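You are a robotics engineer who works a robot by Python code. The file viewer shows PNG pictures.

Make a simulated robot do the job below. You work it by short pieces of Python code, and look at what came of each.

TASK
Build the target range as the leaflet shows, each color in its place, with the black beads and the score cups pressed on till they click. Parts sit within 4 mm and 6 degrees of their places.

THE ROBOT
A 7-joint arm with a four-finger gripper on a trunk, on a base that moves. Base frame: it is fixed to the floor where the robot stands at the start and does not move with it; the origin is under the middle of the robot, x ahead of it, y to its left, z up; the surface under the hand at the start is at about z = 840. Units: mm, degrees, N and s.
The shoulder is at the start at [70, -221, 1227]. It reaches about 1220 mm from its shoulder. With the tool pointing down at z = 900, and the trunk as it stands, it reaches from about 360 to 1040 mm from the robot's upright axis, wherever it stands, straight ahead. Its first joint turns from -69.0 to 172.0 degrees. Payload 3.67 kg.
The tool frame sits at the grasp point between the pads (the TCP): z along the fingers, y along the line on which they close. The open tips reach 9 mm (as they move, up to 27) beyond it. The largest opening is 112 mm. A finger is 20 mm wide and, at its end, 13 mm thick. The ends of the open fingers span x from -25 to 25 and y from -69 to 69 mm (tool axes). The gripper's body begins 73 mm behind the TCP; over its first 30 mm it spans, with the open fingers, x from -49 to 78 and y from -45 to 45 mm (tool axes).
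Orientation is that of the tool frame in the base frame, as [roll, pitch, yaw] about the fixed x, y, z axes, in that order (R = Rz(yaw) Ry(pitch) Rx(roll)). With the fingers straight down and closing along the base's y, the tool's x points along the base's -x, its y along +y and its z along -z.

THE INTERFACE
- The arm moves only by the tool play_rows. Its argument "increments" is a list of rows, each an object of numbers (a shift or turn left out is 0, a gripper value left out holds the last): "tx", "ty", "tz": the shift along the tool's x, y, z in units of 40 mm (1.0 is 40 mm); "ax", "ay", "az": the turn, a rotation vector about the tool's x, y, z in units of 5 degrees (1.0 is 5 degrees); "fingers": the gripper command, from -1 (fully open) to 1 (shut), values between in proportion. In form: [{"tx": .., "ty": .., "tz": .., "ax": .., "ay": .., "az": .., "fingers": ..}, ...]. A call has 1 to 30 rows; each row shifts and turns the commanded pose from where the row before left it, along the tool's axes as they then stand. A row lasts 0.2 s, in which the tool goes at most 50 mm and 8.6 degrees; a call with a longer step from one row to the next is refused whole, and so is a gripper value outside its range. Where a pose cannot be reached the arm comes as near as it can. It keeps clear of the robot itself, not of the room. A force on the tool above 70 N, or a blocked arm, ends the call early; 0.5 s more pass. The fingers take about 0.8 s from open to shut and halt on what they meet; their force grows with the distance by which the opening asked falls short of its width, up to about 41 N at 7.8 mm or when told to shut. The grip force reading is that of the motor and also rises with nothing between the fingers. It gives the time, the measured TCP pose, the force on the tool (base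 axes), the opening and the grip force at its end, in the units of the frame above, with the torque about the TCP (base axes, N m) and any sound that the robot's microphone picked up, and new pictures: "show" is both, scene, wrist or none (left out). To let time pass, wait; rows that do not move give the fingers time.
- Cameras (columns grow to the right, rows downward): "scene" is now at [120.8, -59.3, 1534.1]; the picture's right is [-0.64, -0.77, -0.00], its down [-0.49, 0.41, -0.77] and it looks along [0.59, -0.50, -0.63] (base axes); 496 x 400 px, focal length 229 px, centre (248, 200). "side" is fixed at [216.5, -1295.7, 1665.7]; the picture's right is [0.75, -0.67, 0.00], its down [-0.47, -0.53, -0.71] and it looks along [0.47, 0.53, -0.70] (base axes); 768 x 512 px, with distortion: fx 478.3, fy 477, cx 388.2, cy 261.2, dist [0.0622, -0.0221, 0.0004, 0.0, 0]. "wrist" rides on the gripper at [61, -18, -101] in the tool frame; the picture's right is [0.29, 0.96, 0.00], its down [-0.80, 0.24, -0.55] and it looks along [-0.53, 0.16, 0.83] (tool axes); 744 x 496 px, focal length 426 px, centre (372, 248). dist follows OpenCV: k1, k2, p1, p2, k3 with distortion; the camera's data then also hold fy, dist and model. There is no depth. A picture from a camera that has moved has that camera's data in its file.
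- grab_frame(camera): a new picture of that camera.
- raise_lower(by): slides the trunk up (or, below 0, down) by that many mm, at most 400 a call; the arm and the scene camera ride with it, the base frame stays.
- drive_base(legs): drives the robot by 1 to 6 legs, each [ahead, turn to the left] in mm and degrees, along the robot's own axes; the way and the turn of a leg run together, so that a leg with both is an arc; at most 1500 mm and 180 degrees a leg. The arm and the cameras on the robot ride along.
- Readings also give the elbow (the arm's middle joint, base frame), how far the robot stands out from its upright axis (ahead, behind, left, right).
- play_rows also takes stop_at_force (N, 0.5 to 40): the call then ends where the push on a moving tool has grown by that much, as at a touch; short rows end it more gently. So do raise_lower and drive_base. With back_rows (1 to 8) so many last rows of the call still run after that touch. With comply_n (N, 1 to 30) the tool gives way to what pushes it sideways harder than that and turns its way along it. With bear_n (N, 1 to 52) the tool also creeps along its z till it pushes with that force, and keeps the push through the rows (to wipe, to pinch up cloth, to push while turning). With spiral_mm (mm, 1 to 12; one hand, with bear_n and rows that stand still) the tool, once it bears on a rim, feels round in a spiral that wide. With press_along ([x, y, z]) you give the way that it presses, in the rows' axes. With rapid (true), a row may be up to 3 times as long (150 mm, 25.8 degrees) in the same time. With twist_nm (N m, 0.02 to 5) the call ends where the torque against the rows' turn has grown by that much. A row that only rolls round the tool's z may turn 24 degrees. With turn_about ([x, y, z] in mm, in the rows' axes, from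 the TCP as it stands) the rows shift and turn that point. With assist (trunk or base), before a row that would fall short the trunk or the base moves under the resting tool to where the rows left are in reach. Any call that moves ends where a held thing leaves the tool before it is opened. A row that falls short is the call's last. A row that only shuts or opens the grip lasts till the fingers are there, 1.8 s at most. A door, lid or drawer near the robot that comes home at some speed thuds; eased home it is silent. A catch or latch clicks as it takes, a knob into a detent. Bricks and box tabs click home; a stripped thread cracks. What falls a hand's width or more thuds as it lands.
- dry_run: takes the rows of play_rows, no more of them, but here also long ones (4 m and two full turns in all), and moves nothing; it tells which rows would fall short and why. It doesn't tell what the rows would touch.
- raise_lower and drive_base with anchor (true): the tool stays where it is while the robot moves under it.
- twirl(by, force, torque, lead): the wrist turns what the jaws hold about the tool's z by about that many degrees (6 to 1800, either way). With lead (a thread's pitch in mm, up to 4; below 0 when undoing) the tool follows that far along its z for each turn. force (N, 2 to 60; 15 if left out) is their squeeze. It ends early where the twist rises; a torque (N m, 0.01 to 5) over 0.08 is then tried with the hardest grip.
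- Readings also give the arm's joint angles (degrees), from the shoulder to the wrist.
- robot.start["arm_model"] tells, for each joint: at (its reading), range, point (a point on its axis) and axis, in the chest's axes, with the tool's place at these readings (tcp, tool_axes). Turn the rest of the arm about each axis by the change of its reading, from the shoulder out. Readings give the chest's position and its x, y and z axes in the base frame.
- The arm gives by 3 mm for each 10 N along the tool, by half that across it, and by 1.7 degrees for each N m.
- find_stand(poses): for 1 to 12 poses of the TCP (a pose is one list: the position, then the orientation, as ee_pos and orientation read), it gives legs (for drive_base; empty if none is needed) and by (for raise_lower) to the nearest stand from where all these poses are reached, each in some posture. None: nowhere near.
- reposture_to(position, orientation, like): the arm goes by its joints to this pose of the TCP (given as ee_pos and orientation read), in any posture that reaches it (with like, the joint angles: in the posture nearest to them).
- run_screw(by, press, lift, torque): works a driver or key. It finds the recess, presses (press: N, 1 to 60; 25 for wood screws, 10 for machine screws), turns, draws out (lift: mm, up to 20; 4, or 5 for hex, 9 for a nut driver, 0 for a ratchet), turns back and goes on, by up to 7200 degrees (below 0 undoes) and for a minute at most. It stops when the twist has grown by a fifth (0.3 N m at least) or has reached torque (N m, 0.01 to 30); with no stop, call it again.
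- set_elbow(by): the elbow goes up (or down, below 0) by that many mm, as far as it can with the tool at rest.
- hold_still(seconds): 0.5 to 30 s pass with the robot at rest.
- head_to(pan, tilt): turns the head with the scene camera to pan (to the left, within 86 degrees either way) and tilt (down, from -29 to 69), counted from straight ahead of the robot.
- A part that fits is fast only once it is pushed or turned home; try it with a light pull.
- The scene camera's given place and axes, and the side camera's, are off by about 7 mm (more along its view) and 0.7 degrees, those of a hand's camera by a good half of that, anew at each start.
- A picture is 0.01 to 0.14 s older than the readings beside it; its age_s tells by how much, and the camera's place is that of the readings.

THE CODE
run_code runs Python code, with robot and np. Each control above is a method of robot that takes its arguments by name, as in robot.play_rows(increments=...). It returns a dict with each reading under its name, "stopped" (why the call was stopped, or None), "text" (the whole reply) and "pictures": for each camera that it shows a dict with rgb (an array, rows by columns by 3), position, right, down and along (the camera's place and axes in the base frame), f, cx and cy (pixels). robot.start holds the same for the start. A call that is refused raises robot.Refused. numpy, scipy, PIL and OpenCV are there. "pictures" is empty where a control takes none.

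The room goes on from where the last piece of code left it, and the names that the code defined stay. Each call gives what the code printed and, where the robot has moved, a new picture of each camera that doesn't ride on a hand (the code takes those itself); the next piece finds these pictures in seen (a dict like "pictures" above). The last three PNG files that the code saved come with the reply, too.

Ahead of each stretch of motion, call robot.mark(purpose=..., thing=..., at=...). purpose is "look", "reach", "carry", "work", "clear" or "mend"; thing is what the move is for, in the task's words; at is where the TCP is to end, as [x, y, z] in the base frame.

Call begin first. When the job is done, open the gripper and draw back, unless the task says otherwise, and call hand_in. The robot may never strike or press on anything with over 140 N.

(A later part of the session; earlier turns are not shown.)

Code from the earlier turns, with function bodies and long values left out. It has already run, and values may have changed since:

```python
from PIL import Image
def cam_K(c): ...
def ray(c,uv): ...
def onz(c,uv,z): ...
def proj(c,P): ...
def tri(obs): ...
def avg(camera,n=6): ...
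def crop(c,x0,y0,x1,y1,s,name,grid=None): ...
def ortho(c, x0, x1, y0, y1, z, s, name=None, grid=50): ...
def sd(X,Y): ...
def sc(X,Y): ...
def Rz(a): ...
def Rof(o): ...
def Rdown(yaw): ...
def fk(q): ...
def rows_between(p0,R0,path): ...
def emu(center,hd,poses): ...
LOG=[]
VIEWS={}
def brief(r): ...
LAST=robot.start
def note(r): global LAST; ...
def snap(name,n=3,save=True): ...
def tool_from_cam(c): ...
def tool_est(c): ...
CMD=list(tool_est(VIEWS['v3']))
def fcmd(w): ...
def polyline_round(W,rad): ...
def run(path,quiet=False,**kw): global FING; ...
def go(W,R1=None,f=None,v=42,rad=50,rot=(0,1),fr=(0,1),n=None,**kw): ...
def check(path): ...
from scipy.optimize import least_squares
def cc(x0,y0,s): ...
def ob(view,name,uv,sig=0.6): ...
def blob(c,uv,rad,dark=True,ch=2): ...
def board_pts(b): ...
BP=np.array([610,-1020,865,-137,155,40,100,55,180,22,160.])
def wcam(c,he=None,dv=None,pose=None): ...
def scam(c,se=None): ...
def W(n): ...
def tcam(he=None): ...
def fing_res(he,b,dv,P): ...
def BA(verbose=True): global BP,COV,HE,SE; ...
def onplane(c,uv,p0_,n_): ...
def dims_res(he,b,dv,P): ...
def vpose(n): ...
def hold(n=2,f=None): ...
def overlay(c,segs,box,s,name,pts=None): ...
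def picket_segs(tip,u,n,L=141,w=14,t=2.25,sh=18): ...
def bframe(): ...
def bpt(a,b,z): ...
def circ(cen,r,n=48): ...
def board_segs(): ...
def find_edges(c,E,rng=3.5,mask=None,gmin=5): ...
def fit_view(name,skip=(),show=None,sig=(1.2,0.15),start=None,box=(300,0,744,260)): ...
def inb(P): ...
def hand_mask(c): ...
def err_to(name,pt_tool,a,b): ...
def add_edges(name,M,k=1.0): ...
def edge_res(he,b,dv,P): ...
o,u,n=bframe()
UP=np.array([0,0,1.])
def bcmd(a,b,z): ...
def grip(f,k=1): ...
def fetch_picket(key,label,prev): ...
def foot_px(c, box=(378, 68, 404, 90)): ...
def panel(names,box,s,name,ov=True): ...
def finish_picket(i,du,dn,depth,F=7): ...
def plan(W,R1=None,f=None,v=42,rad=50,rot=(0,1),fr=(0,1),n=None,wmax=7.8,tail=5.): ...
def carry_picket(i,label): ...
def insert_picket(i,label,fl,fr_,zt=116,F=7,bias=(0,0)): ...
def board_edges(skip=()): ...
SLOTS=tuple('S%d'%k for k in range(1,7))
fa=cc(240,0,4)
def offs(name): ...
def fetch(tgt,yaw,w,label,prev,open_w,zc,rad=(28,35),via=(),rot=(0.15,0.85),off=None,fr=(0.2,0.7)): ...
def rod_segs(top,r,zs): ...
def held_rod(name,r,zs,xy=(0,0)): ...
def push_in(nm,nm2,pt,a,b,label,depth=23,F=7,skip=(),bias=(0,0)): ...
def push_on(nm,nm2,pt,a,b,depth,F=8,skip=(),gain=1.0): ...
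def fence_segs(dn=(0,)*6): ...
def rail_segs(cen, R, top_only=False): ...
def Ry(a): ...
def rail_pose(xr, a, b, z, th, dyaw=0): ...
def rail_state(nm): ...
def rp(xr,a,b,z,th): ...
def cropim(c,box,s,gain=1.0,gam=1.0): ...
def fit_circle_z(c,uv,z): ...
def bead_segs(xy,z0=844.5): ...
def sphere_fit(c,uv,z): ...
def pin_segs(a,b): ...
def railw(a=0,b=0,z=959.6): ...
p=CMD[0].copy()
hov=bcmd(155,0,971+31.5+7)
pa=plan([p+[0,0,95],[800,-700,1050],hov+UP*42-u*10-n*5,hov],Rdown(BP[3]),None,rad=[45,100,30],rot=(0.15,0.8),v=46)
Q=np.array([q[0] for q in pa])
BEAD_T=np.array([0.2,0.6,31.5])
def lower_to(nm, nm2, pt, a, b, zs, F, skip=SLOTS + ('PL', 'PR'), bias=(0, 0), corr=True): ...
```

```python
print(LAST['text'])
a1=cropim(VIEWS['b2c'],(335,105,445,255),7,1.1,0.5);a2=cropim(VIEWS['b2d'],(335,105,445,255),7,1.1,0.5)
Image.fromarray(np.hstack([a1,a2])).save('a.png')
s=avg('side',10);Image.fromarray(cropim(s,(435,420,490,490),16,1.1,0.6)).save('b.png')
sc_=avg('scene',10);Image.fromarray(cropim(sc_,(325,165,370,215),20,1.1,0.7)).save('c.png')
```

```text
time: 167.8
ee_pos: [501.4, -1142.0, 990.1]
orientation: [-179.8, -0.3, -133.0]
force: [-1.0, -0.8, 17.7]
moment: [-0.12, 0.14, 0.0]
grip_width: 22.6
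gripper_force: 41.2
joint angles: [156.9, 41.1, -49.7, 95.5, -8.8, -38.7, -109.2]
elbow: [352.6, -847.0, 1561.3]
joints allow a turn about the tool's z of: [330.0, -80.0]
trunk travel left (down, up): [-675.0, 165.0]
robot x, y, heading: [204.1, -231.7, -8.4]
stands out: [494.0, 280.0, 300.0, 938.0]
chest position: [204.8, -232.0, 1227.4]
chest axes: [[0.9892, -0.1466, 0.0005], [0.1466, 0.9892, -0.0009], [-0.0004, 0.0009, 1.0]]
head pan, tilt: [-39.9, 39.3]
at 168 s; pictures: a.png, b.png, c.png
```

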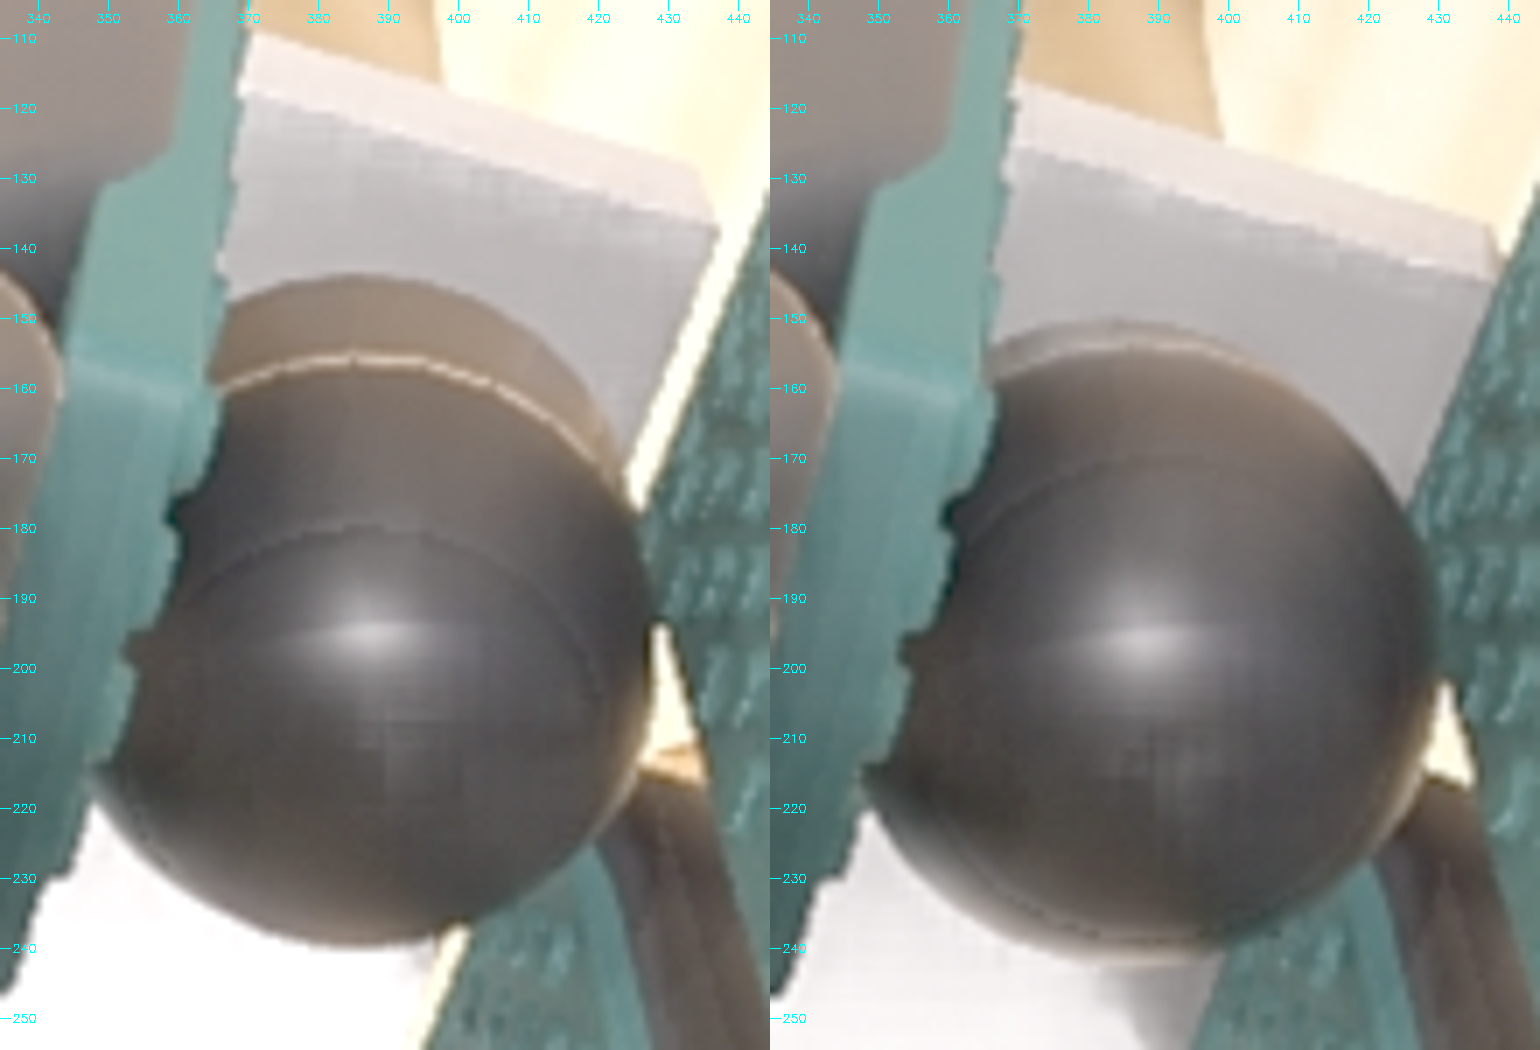

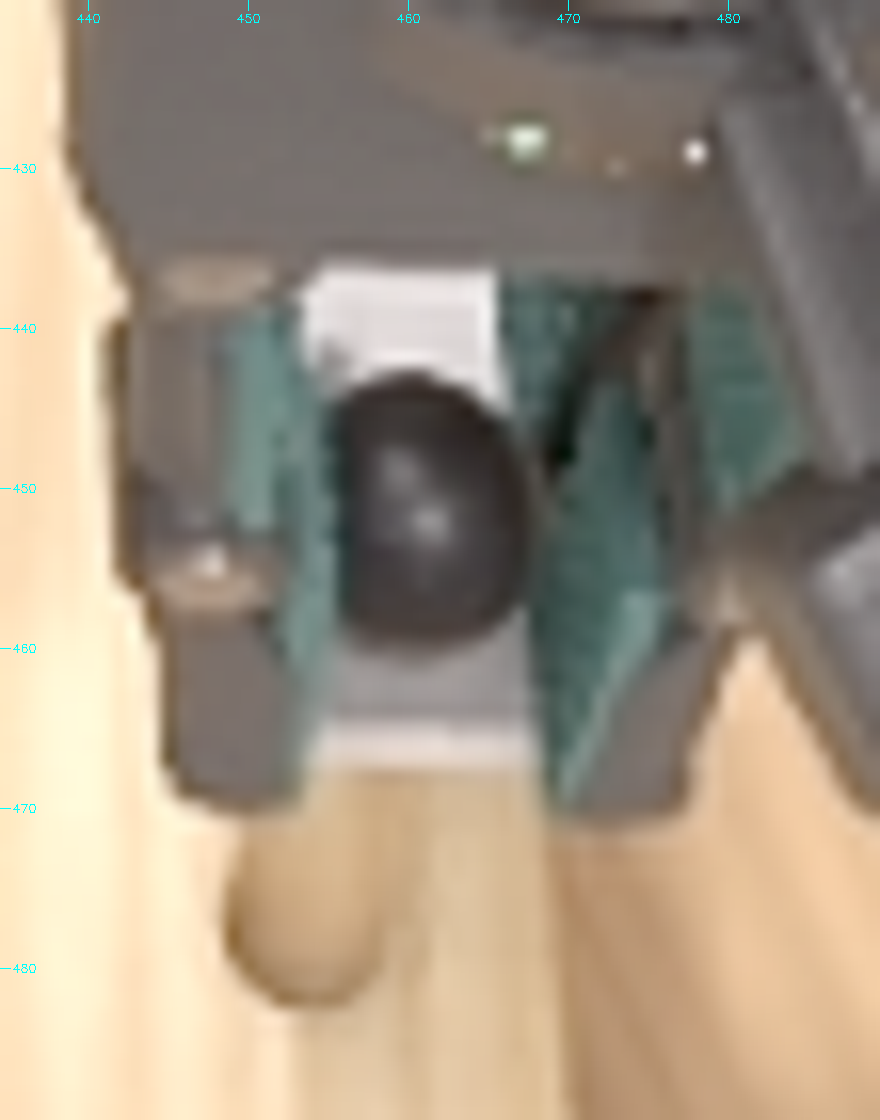

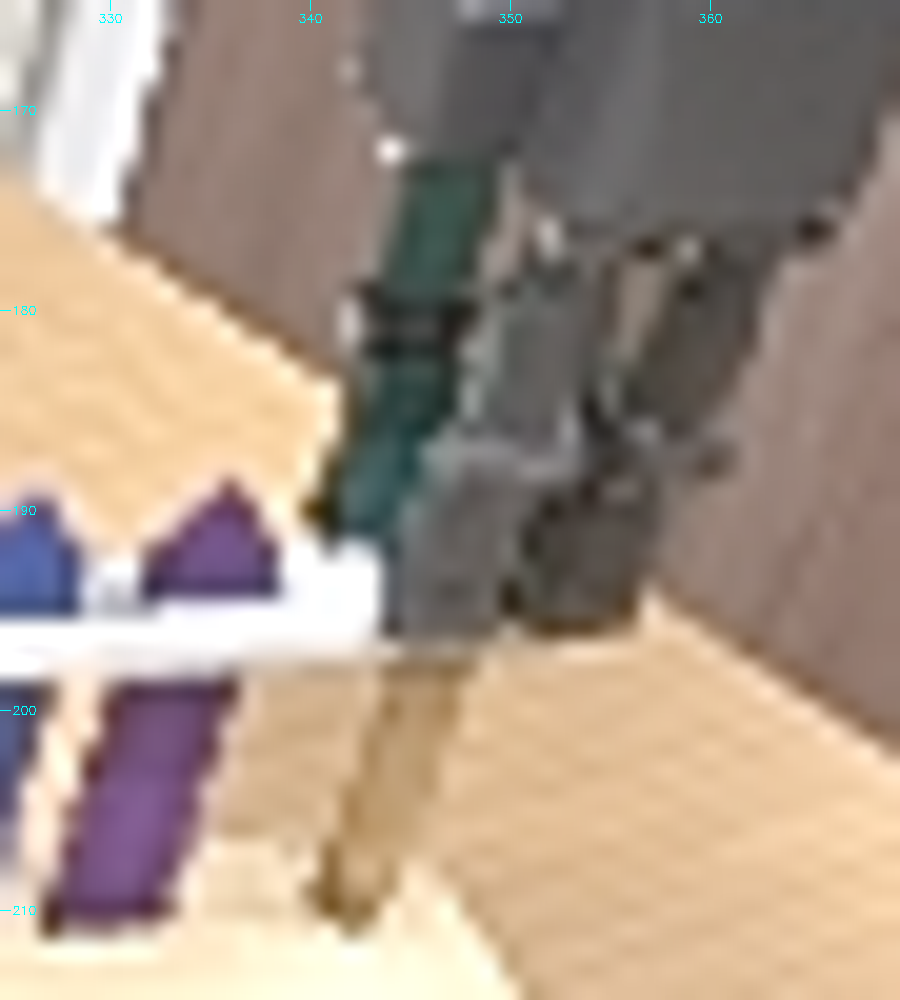

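```python
def bead_model(cen,ax,r=12.2):
    ax=np.array(ax,float);ax/=np.linalg.norm(ax);e1=np.cross(ax,[0.3,1,0.1]);e1/=np.linalg.norm(e1);e2=np.cross(ax,e1)
    t=np.linspace(0,2*np.pi,73)[:,None]
    return [cen+ax*h+rr*(np.cos(t)*e1+np.sin(t)*e2) for h,rr in ((-10,r),(0,r))]
def sph_out(c,cen,r):
    d=cen-c['position'];L=np.linalg.norm(d);d/=L;e1=np.cross(d,[0,1,0.2]);e1/=np.linalg.norm(e1);e2=np.cross(d,e1);t=np.linspace(0,2*np.pi,73)[:,None]
    return cen-d*r*r/L+r*np.sqrt(1-r*r/L/L)*(np.cos(t)*e1+np.sin(t)*e2)
def dist_curve(c,curve,uv):
    q=proj(c,curve);A=q[:-1];B_=q[1:];out=[]
    for p_ in uv:
        t=np.clip(((p_-A)*(B_-A)).sum(1)/((B_-A)**2).sum(1),0,1);out.append(np.linalg.norm(A+t[:,None]*(B_-A)-p_,axis=1).min())
    return np.array(out)
g=cc(335,105,7);T=tcam()
D={'b2c':dict(base=[g(228,303),g(290,282),g(360,274),g(450,287),g(530,327),g(600,410)],seam=[g(220,388),g(290,366),g(356,358),g(430,367),g(495,391),g(560,432),g(620,490)],sil=[g(110,815),g(180,890),g(270,935),g(370,950),g(480,925),g(580,850),g(640,740),g(654,650)],cap=[g(190,590),g(280,540),g(365,527),g(470,542),g(560,610)]),
 'b2d':dict(base=[g(220,352),g(280,328),g(350,319),g(420,326)],seam=[g(220,381),g(300,353),g(375,345),g(460,364),g(540,410),g(610,480)],sil=[g(105,830),g(180,910),g(280,955),g(380,966),g(480,942),g(580,870),g(645,760),g(670,650)],cap=[g(190,545),g(280,480),g(380,455),g(470,468)])}
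for nm,d in D.items():
    def f(x):
        cen=x[:3];ax=np.array([np.sin(x[3]),np.sin(x[4]),-1.]);ax[2]=-np.sqrt(1-ax[0]**2-ax[1]**2)
        Cv=bead_model(cen,ax,x[5]);
        return np.r_[dist_curve(T,Cv[0],np.array(d['base'])),dist_curve(T,Cv[1],np.array(d['seam'])),dist_curve(T,sph_out(T,cen,x[5]),np.array(d['sil'])),(x[5]-12.0)/0.2]
    s_=least_squares(f,[0.2,0.6,21.5,0.0 if nm=='b2c' else .25,0.01,12.1]);x=s_.x
    p_,R_=vpose(nm);print(nm,x[:3].round(2),np.degrees(x[3:5]).round(1),x[5].round(2),np.abs(s_.fun).max().round(2),'centre in board',inb(p_+R_@x[:3]).round(1))
ax=np.array([np.sin(x[3]),np.sin(x[4]),-np.sqrt(1-np.sin(x[3])**2-np.sin(x[4])**2)]);SC=scam(s);cw=p_+R_@x[:3]
overlay({**SC,'rgb':(255*(s['rgb']/255.)**.6).astype(np.uint8)},bead_model(cw,R_@ax,x[5])+[sph_out(SC,cw,x[5])]+railw(),(440,430,480,475),22,'a.png')
overlay(W('b2d'),railw(),(335,105,445,300),6,'b.png')
```

```text
b2c [ 1.16  0.18 18.99] [ 1.4 -1.8] 11.99 0.71 centre in board [157.8   0.9 980.2]
b2d [ 1.83 -0.06 16.61] [13.9 -4.8] 12.0 0.56 centre in board [157.6   0.2 973.1]
at 168 s; pictures: a.png, b.png
```

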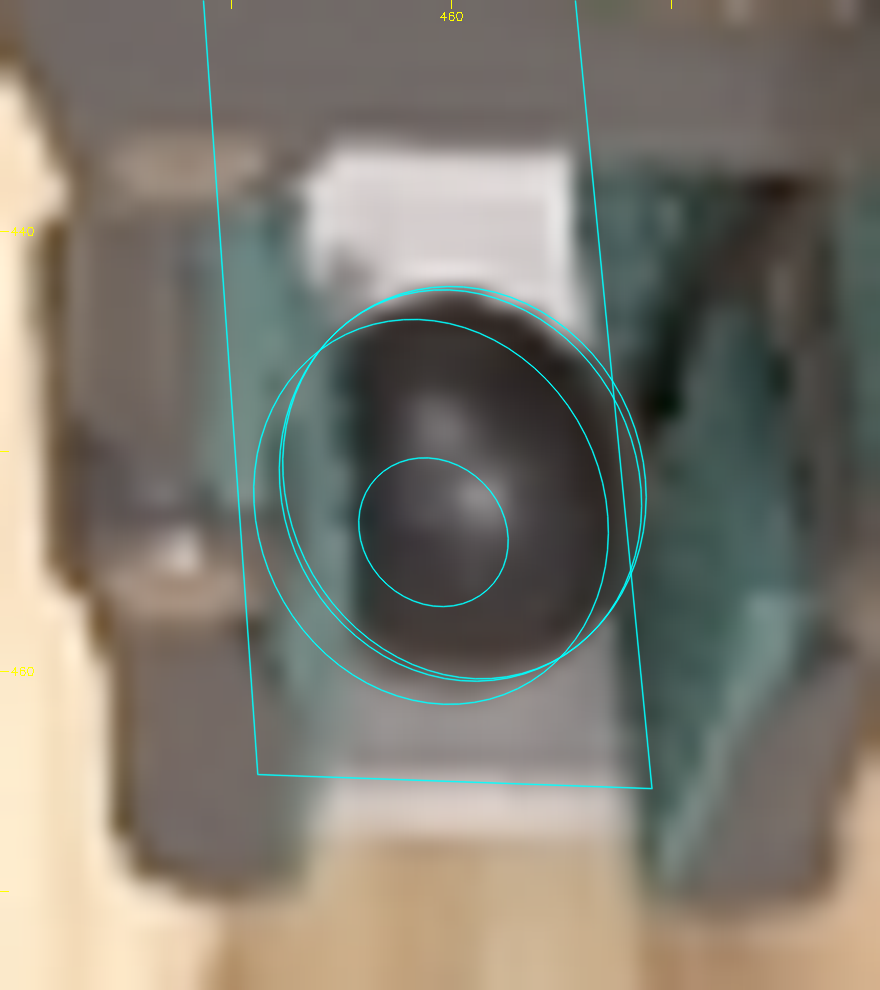

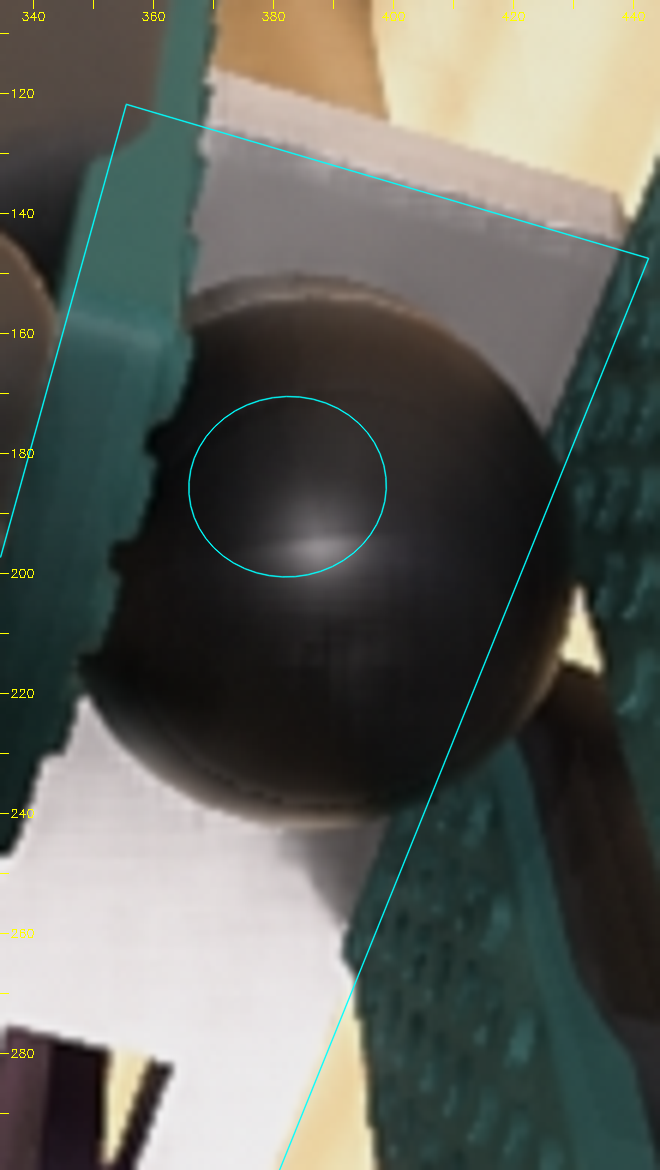

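```python
robot.mark(purpose='mend',thing='black bead',at=bpt(155,0,991).round(1).tolist())
p=CMD[0].copy()
run([(p+UP*3-u*0.4,CMD[1],None),(p+UP*5.5-u*0.8,CMD[1],None)])
grip(fcmd(30));brief(LAST)
c=snap('b2e');fit_view('b2e',skip=SLOTS+('PL','PR'));print(inb(vpose('b2e')[0]))
Image.fromarray(cropim(c,(325,105,445,255),7,1.1,0.5)).save('a.png')
```

```text
{'time': 168.3, 'ee_pos': [501.5, -1141.9, 990.4], 'orientation': [-179.9, -0.2, -133.0], 'force': [-0.3, -0.7, 7.3], 'moment': [-0.07, 0.06, -0.03], 'grip_width': 22.6, 'gripper_force': 40.7, 'joint angles': [157.2, 41.0, -49.8, 95.6, -8.8, -38.8, -109.2]} stopped: None
    ["joints allow a turn about the tool's z of: [330.0, -80.0]"]
   meas-cmd [-0.3 -0.7 -0. ] [-0.21  0.06 -0.06]
{'time': 170.5, 'ee_pos': [500.8, -1142.9, 991.5], 'orientation': [-180.0, -0.1, -133.2], 'force': [0.3, 0.5, 0.0], 'moment': [-0.03, 0.04, -0.01], 'grip_width': 29.9, 'gripper_force': 0.2, 'joint angles': [157.3, 41.0, -49.9, 95.6, -8.8, -39.0, -109.2]} stopped: None
    ['mean force: [-0.23, -0.15, 0.29]', "joints allow a turn about the tool's z of: [330.0, -80.0]"]
b2e dv [ 0.09 -0.37 -0.25  0.04  0.03  0.12] {np.str_('CL'): (37, 0.22, 0.21), np.str_('CR'): (2, 0.52, 1.09), np.str_('E0'): (17, -0.14, 0.17), np.str_('E1'): (20, -0.02, 0.1), np.str_('E2'): (31, 0.02, 0.25), np.str_('E3'): (25, -0.07, 0.46), np.str_('HL'): (24, 0.26, 0.11), np.str_('HM'): (24, 0.08, 0.09)}
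[156.17208853   0.58394812 990.97866971]
at 171 s; pictures: scene, side, b2e.png, a.png
```

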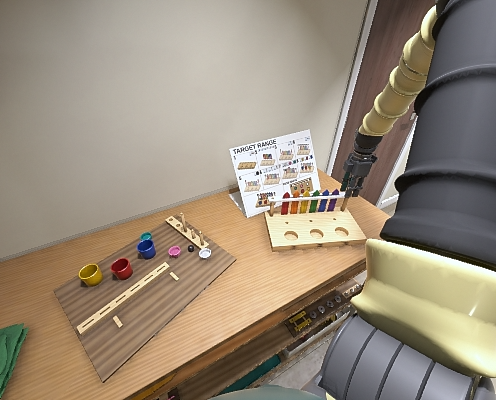

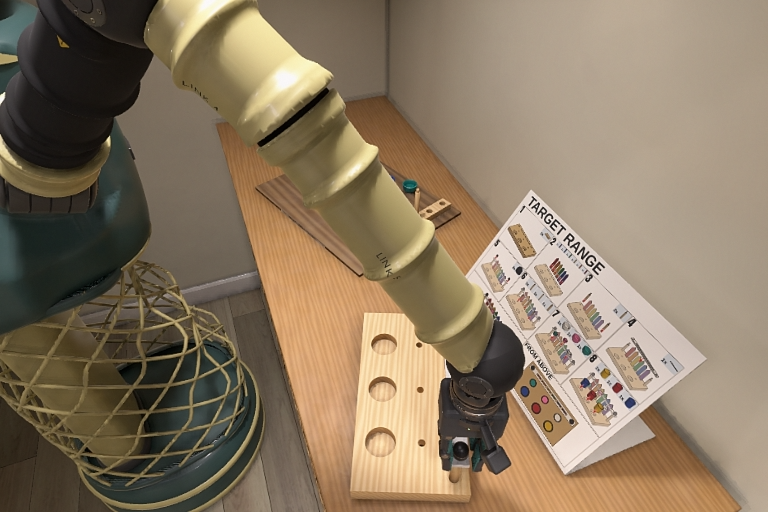

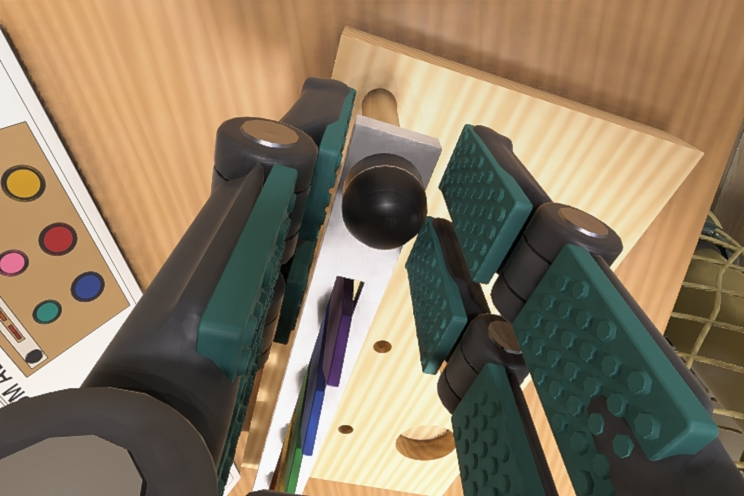

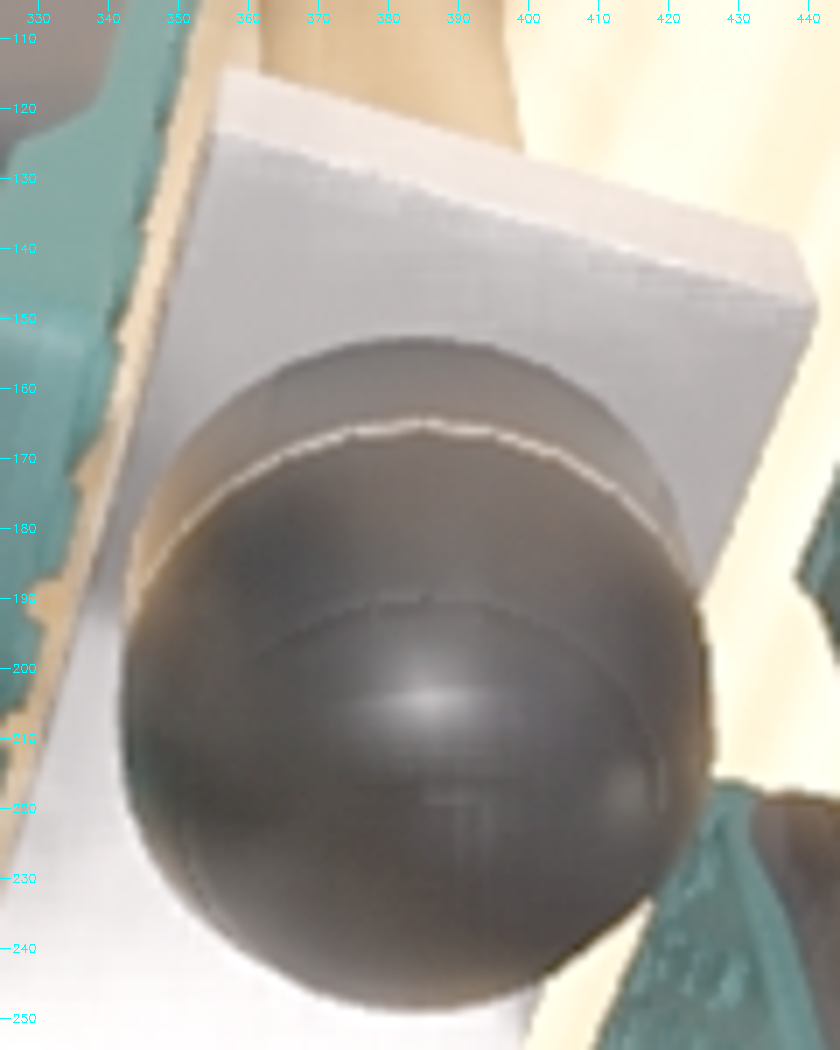

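```python
def fit_bead(d,r0=12.0,rs=0.15,x0=(0,0,20,0,0)):
    T=tcam()
    def f(x):
        cen=x[:3];ax=np.array([np.sin(x[3]),np.sin(x[4]),-1.]);ax[2]=-np.sqrt(1-ax[0]**2-ax[1]**2)
        Cv=bead_model(cen,ax,x[5])
        return np.r_[dist_curve(T,Cv[0],np.array(d['base'])),dist_curve(T,Cv[1],np.array(d['seam'])),dist_curve(T,sph_out(T,cen,x[5]),np.array(d['sil'])),(x[5]-r0)/rs]
    s_=least_squares(f,list(x0)+[r0]);return s_.x,np.abs(s_.fun).max()
g=cc(325,105,7)
d=dict(base=[g(150,485),g(220,400),g(320,348),g(420,337),g(520,357),g(600,405),g(665,490)],seam=[g(140,600),g(200,510),g(300,445),g(420,423),g(520,442),g(620,505),g(690,600)],sil=[g(119,710),g(140,820),g(200,915),g(300,985),g(420,1012),g(540,988),g(650,900),g(715,740)])
x,e=fit_bead(d);p_,R_=vpose('b2e');print(x[:3].round(2),np.degrees(x[3:5]).round(1),x[5],e,inb(p_+R_@x[:3]))
s=avg('side',10);SC=scam(s)
for z in (969.6,972,974.5): print(z,inb(onz(W('b2e'),proj(tcam(),[x[:3]]),z)).round(1),proj(SC,onz(W('b2e'),proj(tcam(),[x[:3]]),z)).round(1))
cw=p_+R_@x[:3]
overlay({**SC,'rgb':(255*(s['rgb']/255.)**.6).astype(np.uint8)},bead_model(cw,UP,x[5])+[sph_out(SC,cw,x[5])]+railw(),(440,430,480,475),22,'a.png')
```

```text
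[-1.12  0.41 17.93] [1.7 0.5] 11.990360185116128 0.9767614983403506 [155.06109997   0.18527423 973.0465528 ]
969.6 [[153.3  -0.5 969.6]] [[459.5 449.6]]
972 [[154.5  -0.  972. ]] [[460.1 449.7]]
974.5 [[155.8   0.5 974.5]] [[460.7 449.8]]
at 171 s; pictures: a.png
```

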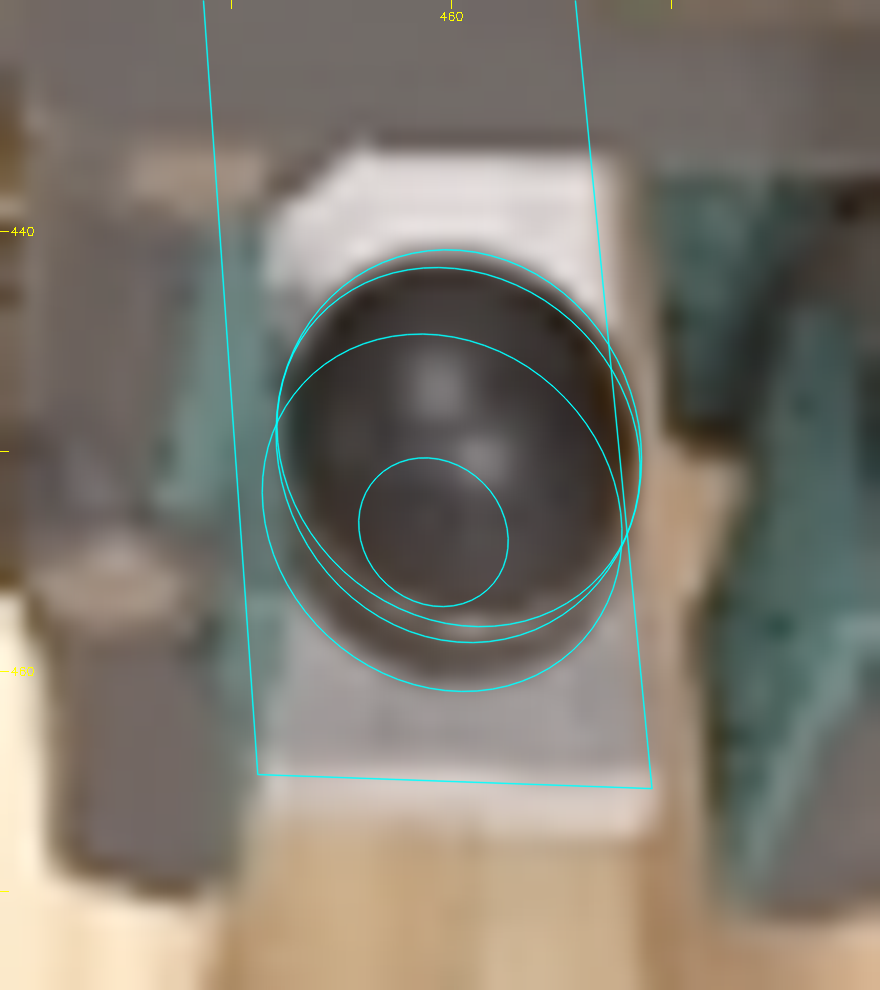

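```python
robot.mark(purpose='work',thing='black bead',at=bpt(155,0,989.5).round(1).tolist())
p=CMD[0]-u*1.1-n*0.3+UP*2.0
run([(p,CMD[1],fcmd(27))],quiet=True);grip(1.0);brief(LAST)
c=snap('b2f',save=False);fit_view('b2f',skip=SLOTS+('PL','PR'));print(inb(vpose('b2f')[0]))
z0=CMD[0][2]
r=run([(p-UP*dz,CMD[1],None) for dz in (1.5,3.5,5.5,7.5,9.5,11.5,13)],stop_at_force=28)
c=snap('b2h');fit_view('b2h',skip=SLOTS+('PL','PR'));print(inb(vpose('b2h')[0]))
a1=cropim(VIEWS['b2f'],(335,105,445,255),7,1.1,0.5);a2=cropim(VIEWS['b2h'],(335,105,445,255),7,1.1,0.5)
Image.fromarray(np.hstack([a1,a2])).save('a.png')
```

```text
{'time': 172.3, 'ee_pos': [501.0, -1139.2, 990.8], 'orientation': [179.9, 0.0, -132.8], 'force': [-0.1, 0.7, -0.4], 'moment': [-0.02, 0.0, 0.02], 'grip_width': 22.7, 'gripper_force': 41.2, 'joint angles': [157.4, 40.9, -49.8, 95.9, -8.9, -38.9, -109.3]} stopped: None
    ['mean force: [0.08, 0.0, -0.08]', "joints allow a turn about the tool's z of: [330.0, -80.0]"]
b2f dv [ 0.73  0.37 -0.11  0.06  0.    0.05] {np.str_('CL'): (28, 0.22, 0.25), np.str_('E0'): (18, -0.13, 0.12), np.str_('E1'): (18, -0.0, 0.12), np.str_('E2'): (31, 0.0, 0.26), np.str_('E3'): (4, 0.1, 0.09), np.str_('HL'): (24, 0.29, 0.12), np.str_('HM'): (24, 0.1, 0.11), np.str_('HR'): (3, 0.84, 0.62)}
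[153.29338032  -0.96401098 990.34160701]
{'time': 173.9, 'ee_pos': [502.0, -1139.6, 988.8], 'orientation': [-179.7, 0.0, -132.7], 'force': [0.8, -0.6, 27.6], 'moment': [0.1, -0.06, -0.02], 'grip_width': 22.5, 'gripper_force': 40.3, 'joint angles': [157.1, 41.3, -49.5, 95.6, -9.0, -38.6, -109.3]} stopped: None
    ["joints allow a turn about the tool's z of: [330.0, -80.0]", 'heard: snap']
   meas-cmd [-0.3  0.6  9.4] [-0.2  -0.22  0.24]
b2h dv [0.61 0.92 0.31 0.06 0.05 0.04] {np.str_('CL'): (28, 0.17, 0.25), np.str_('CM'): (1, 0.45, 0.0), np.str_('CR'): (1, 0.37, 0.0), np.str_('E0'): (15, -0.14, 0.06), np.str_('E1'): (18, -0.01, 0.19), np.str_('E2'): (31, 0.01, 0.24), np.str_('E3'): (4, 0.13, 0.14), np.str_('HL'): (24, 0.3, 0.09), np.str_('HM'): (24, 0.08, 0.09), np.str_('HR'): (2, -1.53, 0.04)}
[152.75293466  -0.07475515 989.08240914]
at 174 s; pictures: scene, side, b2h.png, a.png
```

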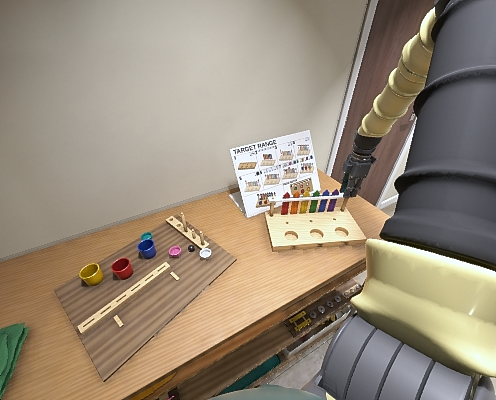

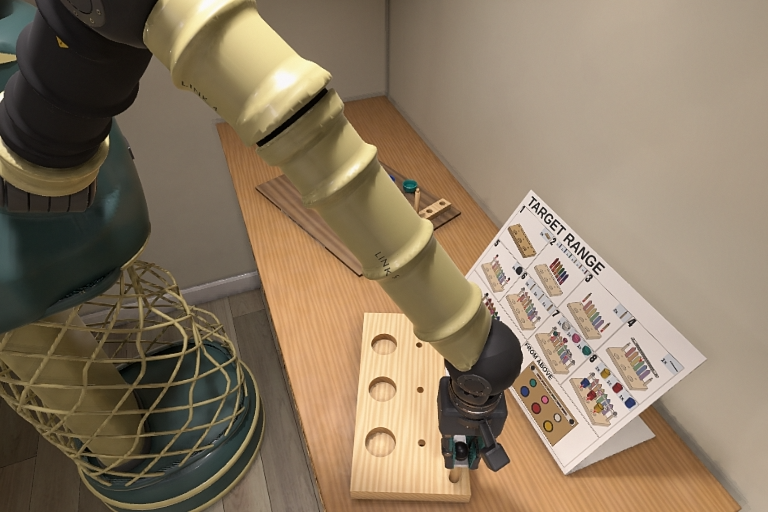

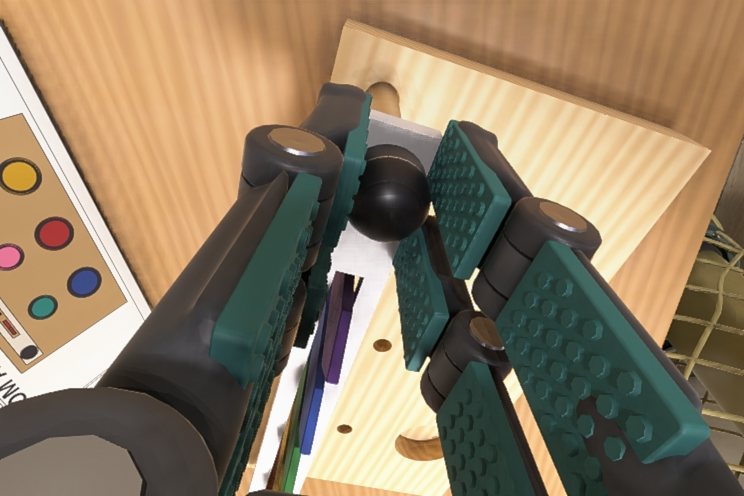

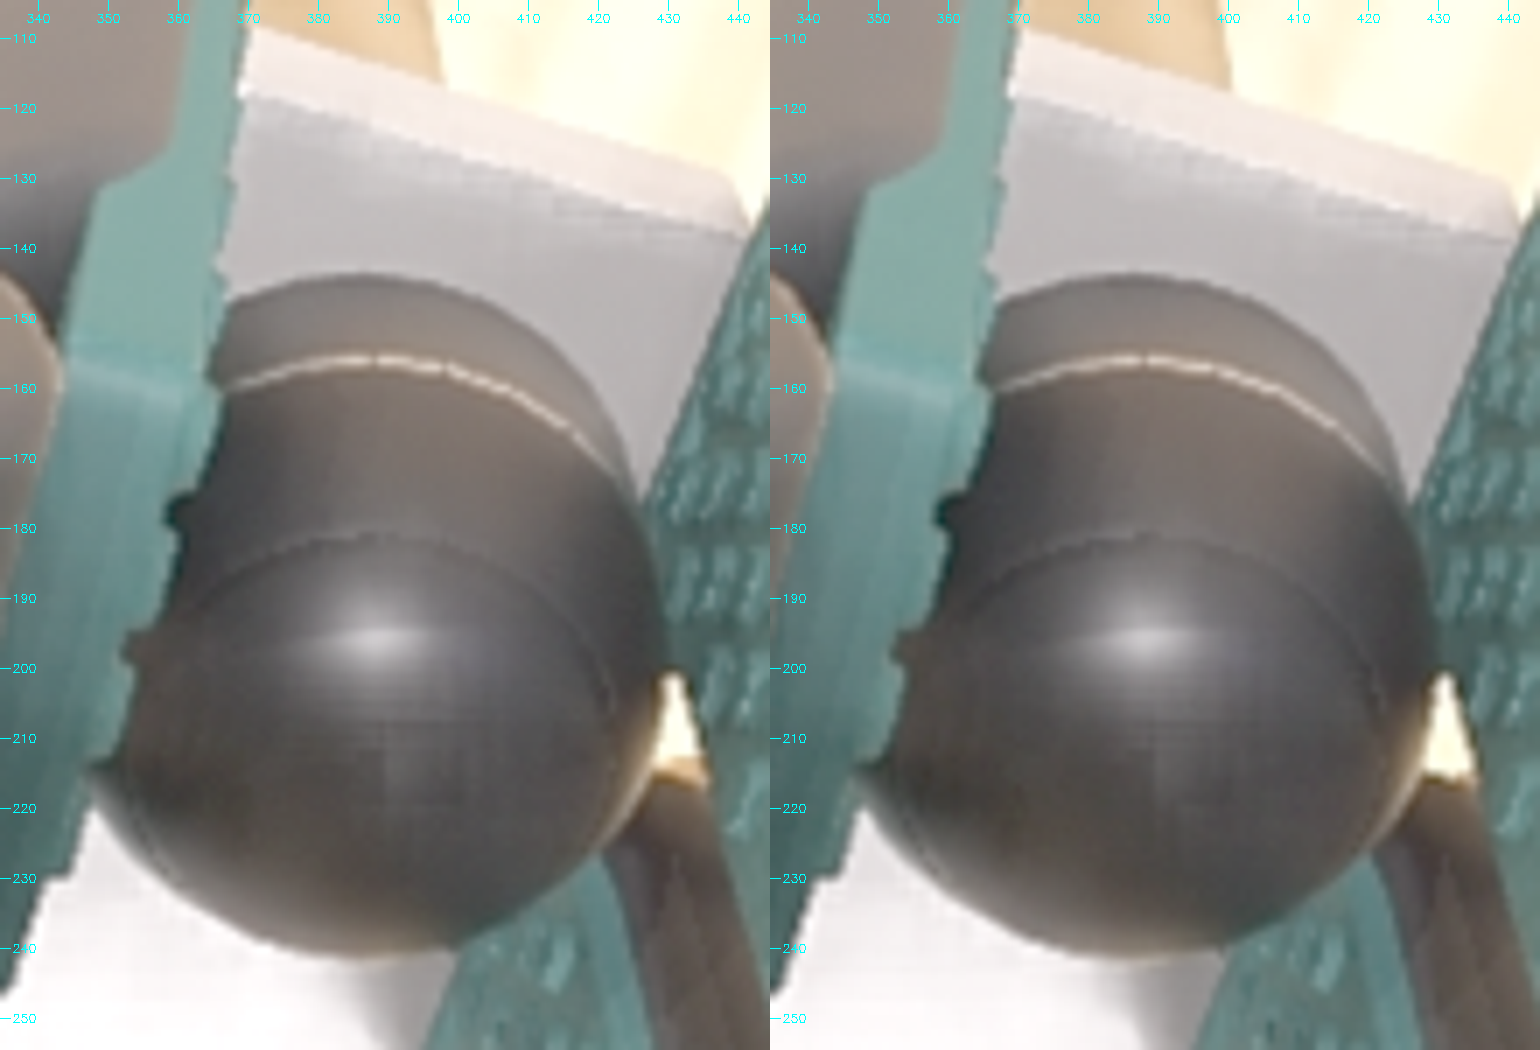

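```python
c=W('v3')
for zr in (863,865): print('rack edge',onz(c,[fa(322,2),fa(296,470),fa(266,965),fa(142,2),fa(136,470)],zr).round(1).tolist())
print('q1a rack',onz(W('q1a'),[(453,62),(409,181),(371,0),(305,268)],864).round(1).tolist())
print('q2a rack',onz(W('q2a'),[(476,0),(413,175),(374,0),(332,168)],864).round(1).tolist())
BD=np.array([838.1,-589.7]);PK=np.array([862.5,-537.8]);WH=np.array([773.5,-603.0])
def clear(phi,s,dy=0,w=28,edge=-610.5):
    a=np.array([-np.sin(np.radians(phi)),np.cos(np.radians(phi))]);b=np.array([a[1],-a[0]])
    pts=[]
    for x0,x1 in ((s-24.6,s-5.4),(s+5.4,s+24.6)):
        for sg in (-1,1):
            for x in np.linspace(x0,x1,12):
                for y in np.linspace(w/2,w/2+13,8): pts.append(BD+a*x+b*(sg*y+dy))
    P=np.array(pts)
    return P[:,1].min()-edge,np.linalg.norm(P-PK,axis=1).min()-21,np.linalg.norm(P-WH,axis=1).min()-21
for phi in (5,0,-5,-10,-15,-20,-25,-30,-35,-40):
    best=max(((min(clear(phi,s_)),s_) for s_ in np.arange(0,22,.5)));print(phi,best[1],np.round(clear(phi,best[1]),1))
```

```text
rack edge [[822.1, -610.4, 863.0], [908.0, -609.1, 863.0], [1032.8, -607.7, 863.0], [826.9, -642.9, 863.0], [912.9, -642.3, 863.0]]
rack edge [[822.0, -610.2, 865.0], [907.3, -608.9, 865.0], [1031.5, -607.5, 865.0], [826.7, -642.5, 865.0], [912.2, -641.9, 865.0]]
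q1a rack [[930.5, -608.1, 864.0], [977.7, -607.8, 864.0], [920.7, -640.9, 864.0], [1033.1, -639.5, 864.0]]
q2a rack [[962.3, -608.7, 864.0], [1027.0, -607.3, 864.0], [972.0, -640.9, 864.0], [1033.6, -639.9, 864.0]]
5 5.0 [-1.1 -0.9 17.5]
0 5.0 [ 1.2  1.3 16.6]
-5 7.0 [ 0.9  1.2 15.2]
-10 9.0 [ 0.7  0.8 14.4]
-15 11.0 [ 0.7  0.2 14.7]
-20 13.0 [ 0.7  0.4 16.1]
-25 15.5 [ 1.1  1.1 18.8]
-30 15.0 [-1.  -1.2 19.8]
-35 14.5 [-3.  -3.1 21. ]
-40 14.5 [-4.3 -4.6 22.9]
at 174 s; pictures: none, as the robot has not moved
```

```python
robot.mark(purpose='clear',thing='black bead',at=bpt(155,0,1045).round(1).tolist())
p=CMD[0].copy();run([(p+UP*6,CMD[1],None),(p+UP*10.5,CMD[1],None)],quiet=True);brief(LAST)
OFFT=np.array([-0.5,1.5,0.0])
fetch([850.1,-580.2,906],-90,62,'second black bead','black bead',36,(1048,1005),via=[(790,-690,1040)],rad=(25,45))
c=snap('b1a');print(offs('b1a'))
RACK=[np.array([[800,-610.7,864],[1032,-607.5,864]]),np.array([[800,-643,864],[1032,-640,864]])]
overlay(W('b1a'),[circ([BD[0],BD[1],z],12) for z in (845.5,855.5)]+[circ([PK[0],PK[1],871.5],21),circ([WH[0],WH[1],871.5],21)]+RACK,(200,0,744,330),3,'a.png')
```

```text
{'time': 174.6, 'ee_pos': [502.1, -1140.6, 990.7], 'orientation': [180.0, 0.0, -132.8], 'force': [0.6, 0.6, 7.3], 'moment': [-0.01, -0.02, 0.0], 'grip_width': 22.5, 'gripper_force': 40.3, 'joint angles': [157.4, 41.1, -49.7, 95.8, -9.1, -38.9, -109.2]} stopped: None
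    ["joints allow a turn about the tool's z of: [330.0, -80.0]", 'heard: pop']
22 every row is in reach
{'time': 181.7, 'ee_pos': [847.2, -580.4, 902.8], 'orientation': [-179.8, -0.1, -90.0], 'force': [-0.4, 0.0, 0.7], 'moment': [0.01, -0.02, -0.02], 'grip_width': 61.9, 'gripper_force': 0.1, 'joint angles': [133.2, 1.9, -1.6, 111.3, -0.2, -21.7, -100.8]} stopped: None
    ["joints allow a turn about the tool's z of: [120.0, -130.0]"]
   meas-cmd [-3.4  1.3 -3.2] [-0.1 -0.2  0. ]
[-2.52353874  1.73261787 -3.30914788]
at 182 s; pictures: scene, side, b1a.png, a.png
```

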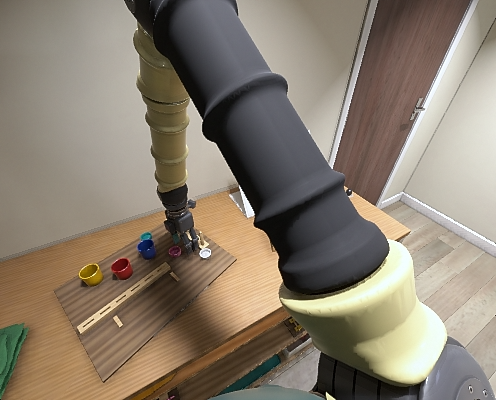

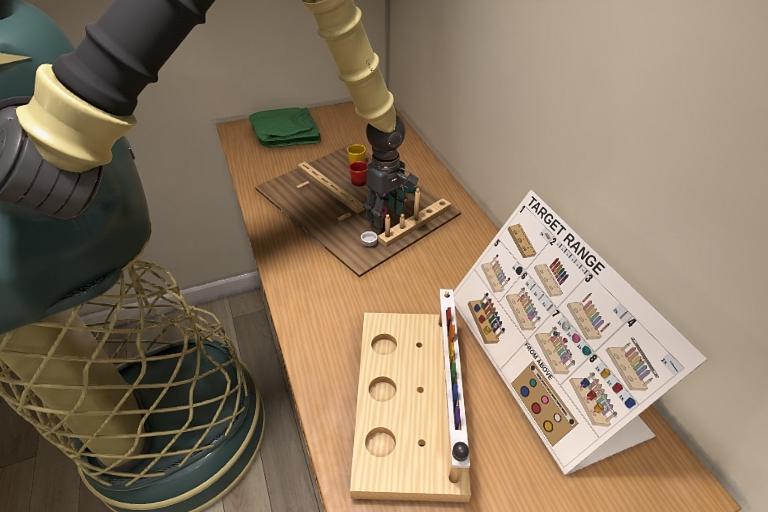

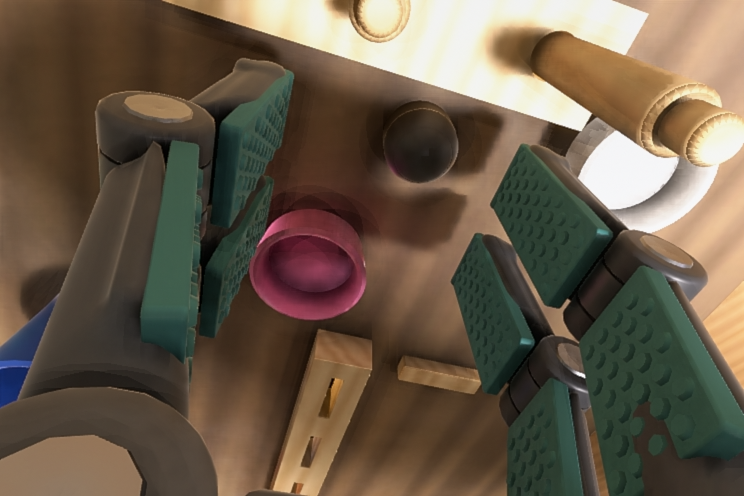

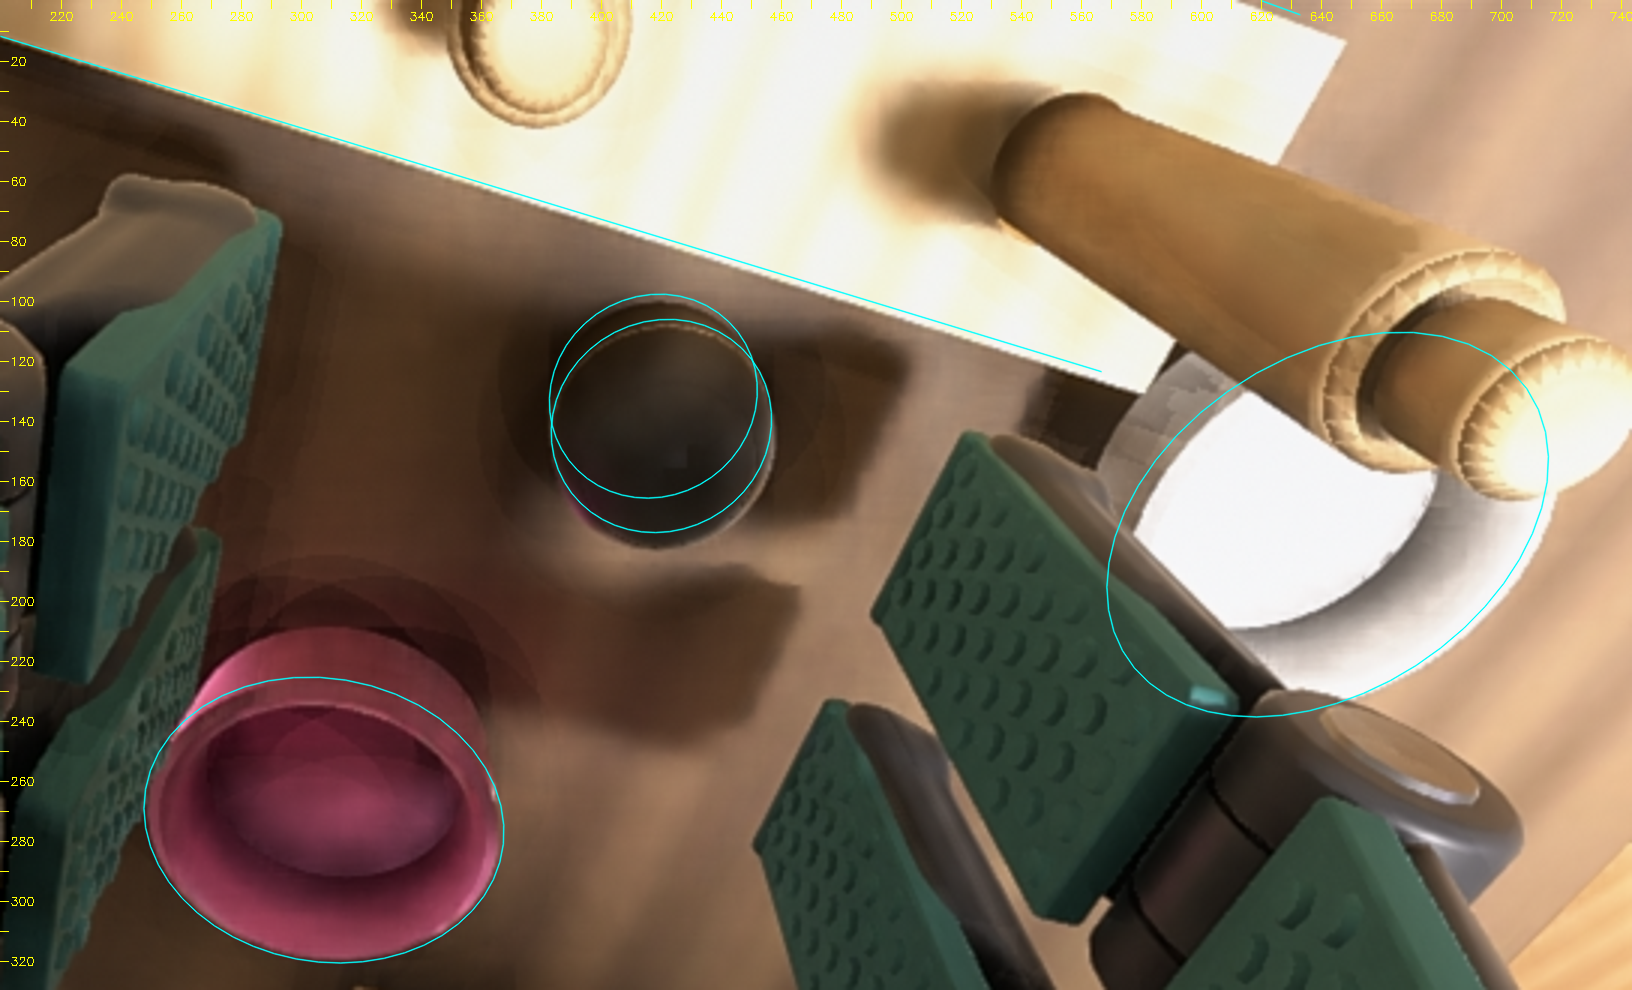

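```python
for r in LOG[-8:]: print(r['time'],r['ee_pos'],r['orientation'],r['force'],r['moment'],r['grip_width'],[l for l in r['text'].split('\n') if 'heard' in l or 'mean' in l],r['chest position'])
s=avg('side',12);SIDE_B=s;SC=scam(s);cw=bpt(155,0,973)
overlay({**SC,'rgb':(255*(s['rgb']/255.)**.6).astype(np.uint8)},bead_model(cw,UP,12)+[sph_out(SC,cw,12)]+railw(),(440,430,480,475),22,'a.png')
```

```text
168.3 [501.5, -1141.9, 990.4] [-179.9, -0.2, -133.0] [-0.3, -0.7, 7.3] [-0.07, 0.06, -0.03] 22.6 [] [205.5, -233.8, 1226.7]
170.5 [500.8, -1142.9, 991.5] [-180.0, -0.1, -133.2] [0.3, 0.5, 0.0] [-0.03, 0.04, -0.01] 29.9 ['mean force: [-0.23, -0.15, 0.29]'] [204.7, -234.9, 1226.2]
171.3 [502.5, -1140.0, 990.9] [180.0, 0.0, -132.8] [-0.5, 0.6, 0.1] [-0.01, 0.01, 0.0] 27.4 [] [204.7, -234.5, 1226.1]
172.3 [501.0, -1139.2, 990.8] [179.9, 0.0, -132.8] [-0.1, 0.7, -0.4] [-0.02, 0.0, 0.02] 22.7 ['mean force: [0.08, 0.0, -0.08]'] [204.8, -234.5, 1226.1]
173.9 [502.0, -1139.6, 988.8] [-179.7, 0.0, -132.7] [0.8, -0.6, 27.6] [0.1, -0.06, -0.02] 22.5 ['heard: snap'] [204.7, -233.4, 1228.1]
174.6 [502.1, -1140.6, 990.7] [180.0, 0.0, -132.8] [0.6, 0.6, 7.3] [-0.01, -0.02, 0.0] 22.5 ['heard: pop'] [204.4, -235.0, 1225.7]
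176.2 [500.6, -1141.9, 990.6] [179.8, 0.1, -132.9] [0.3, -0.8, 0.2] [0.0, 0.0, 0.0] 36.4 ['mean force: [-0.18, 0.14, -0.05]'] [204.8, -235.8, 1227.7]
181.7 [847.2, -580.4, 902.8] [-179.8, -0.1, -90.0] [-0.4, 0.0, 0.7] [0.01, -0.02, -0.02] 61.9 [] [205.6, -234.5, 1226.4]
at 182 s; pictures: a.png
```

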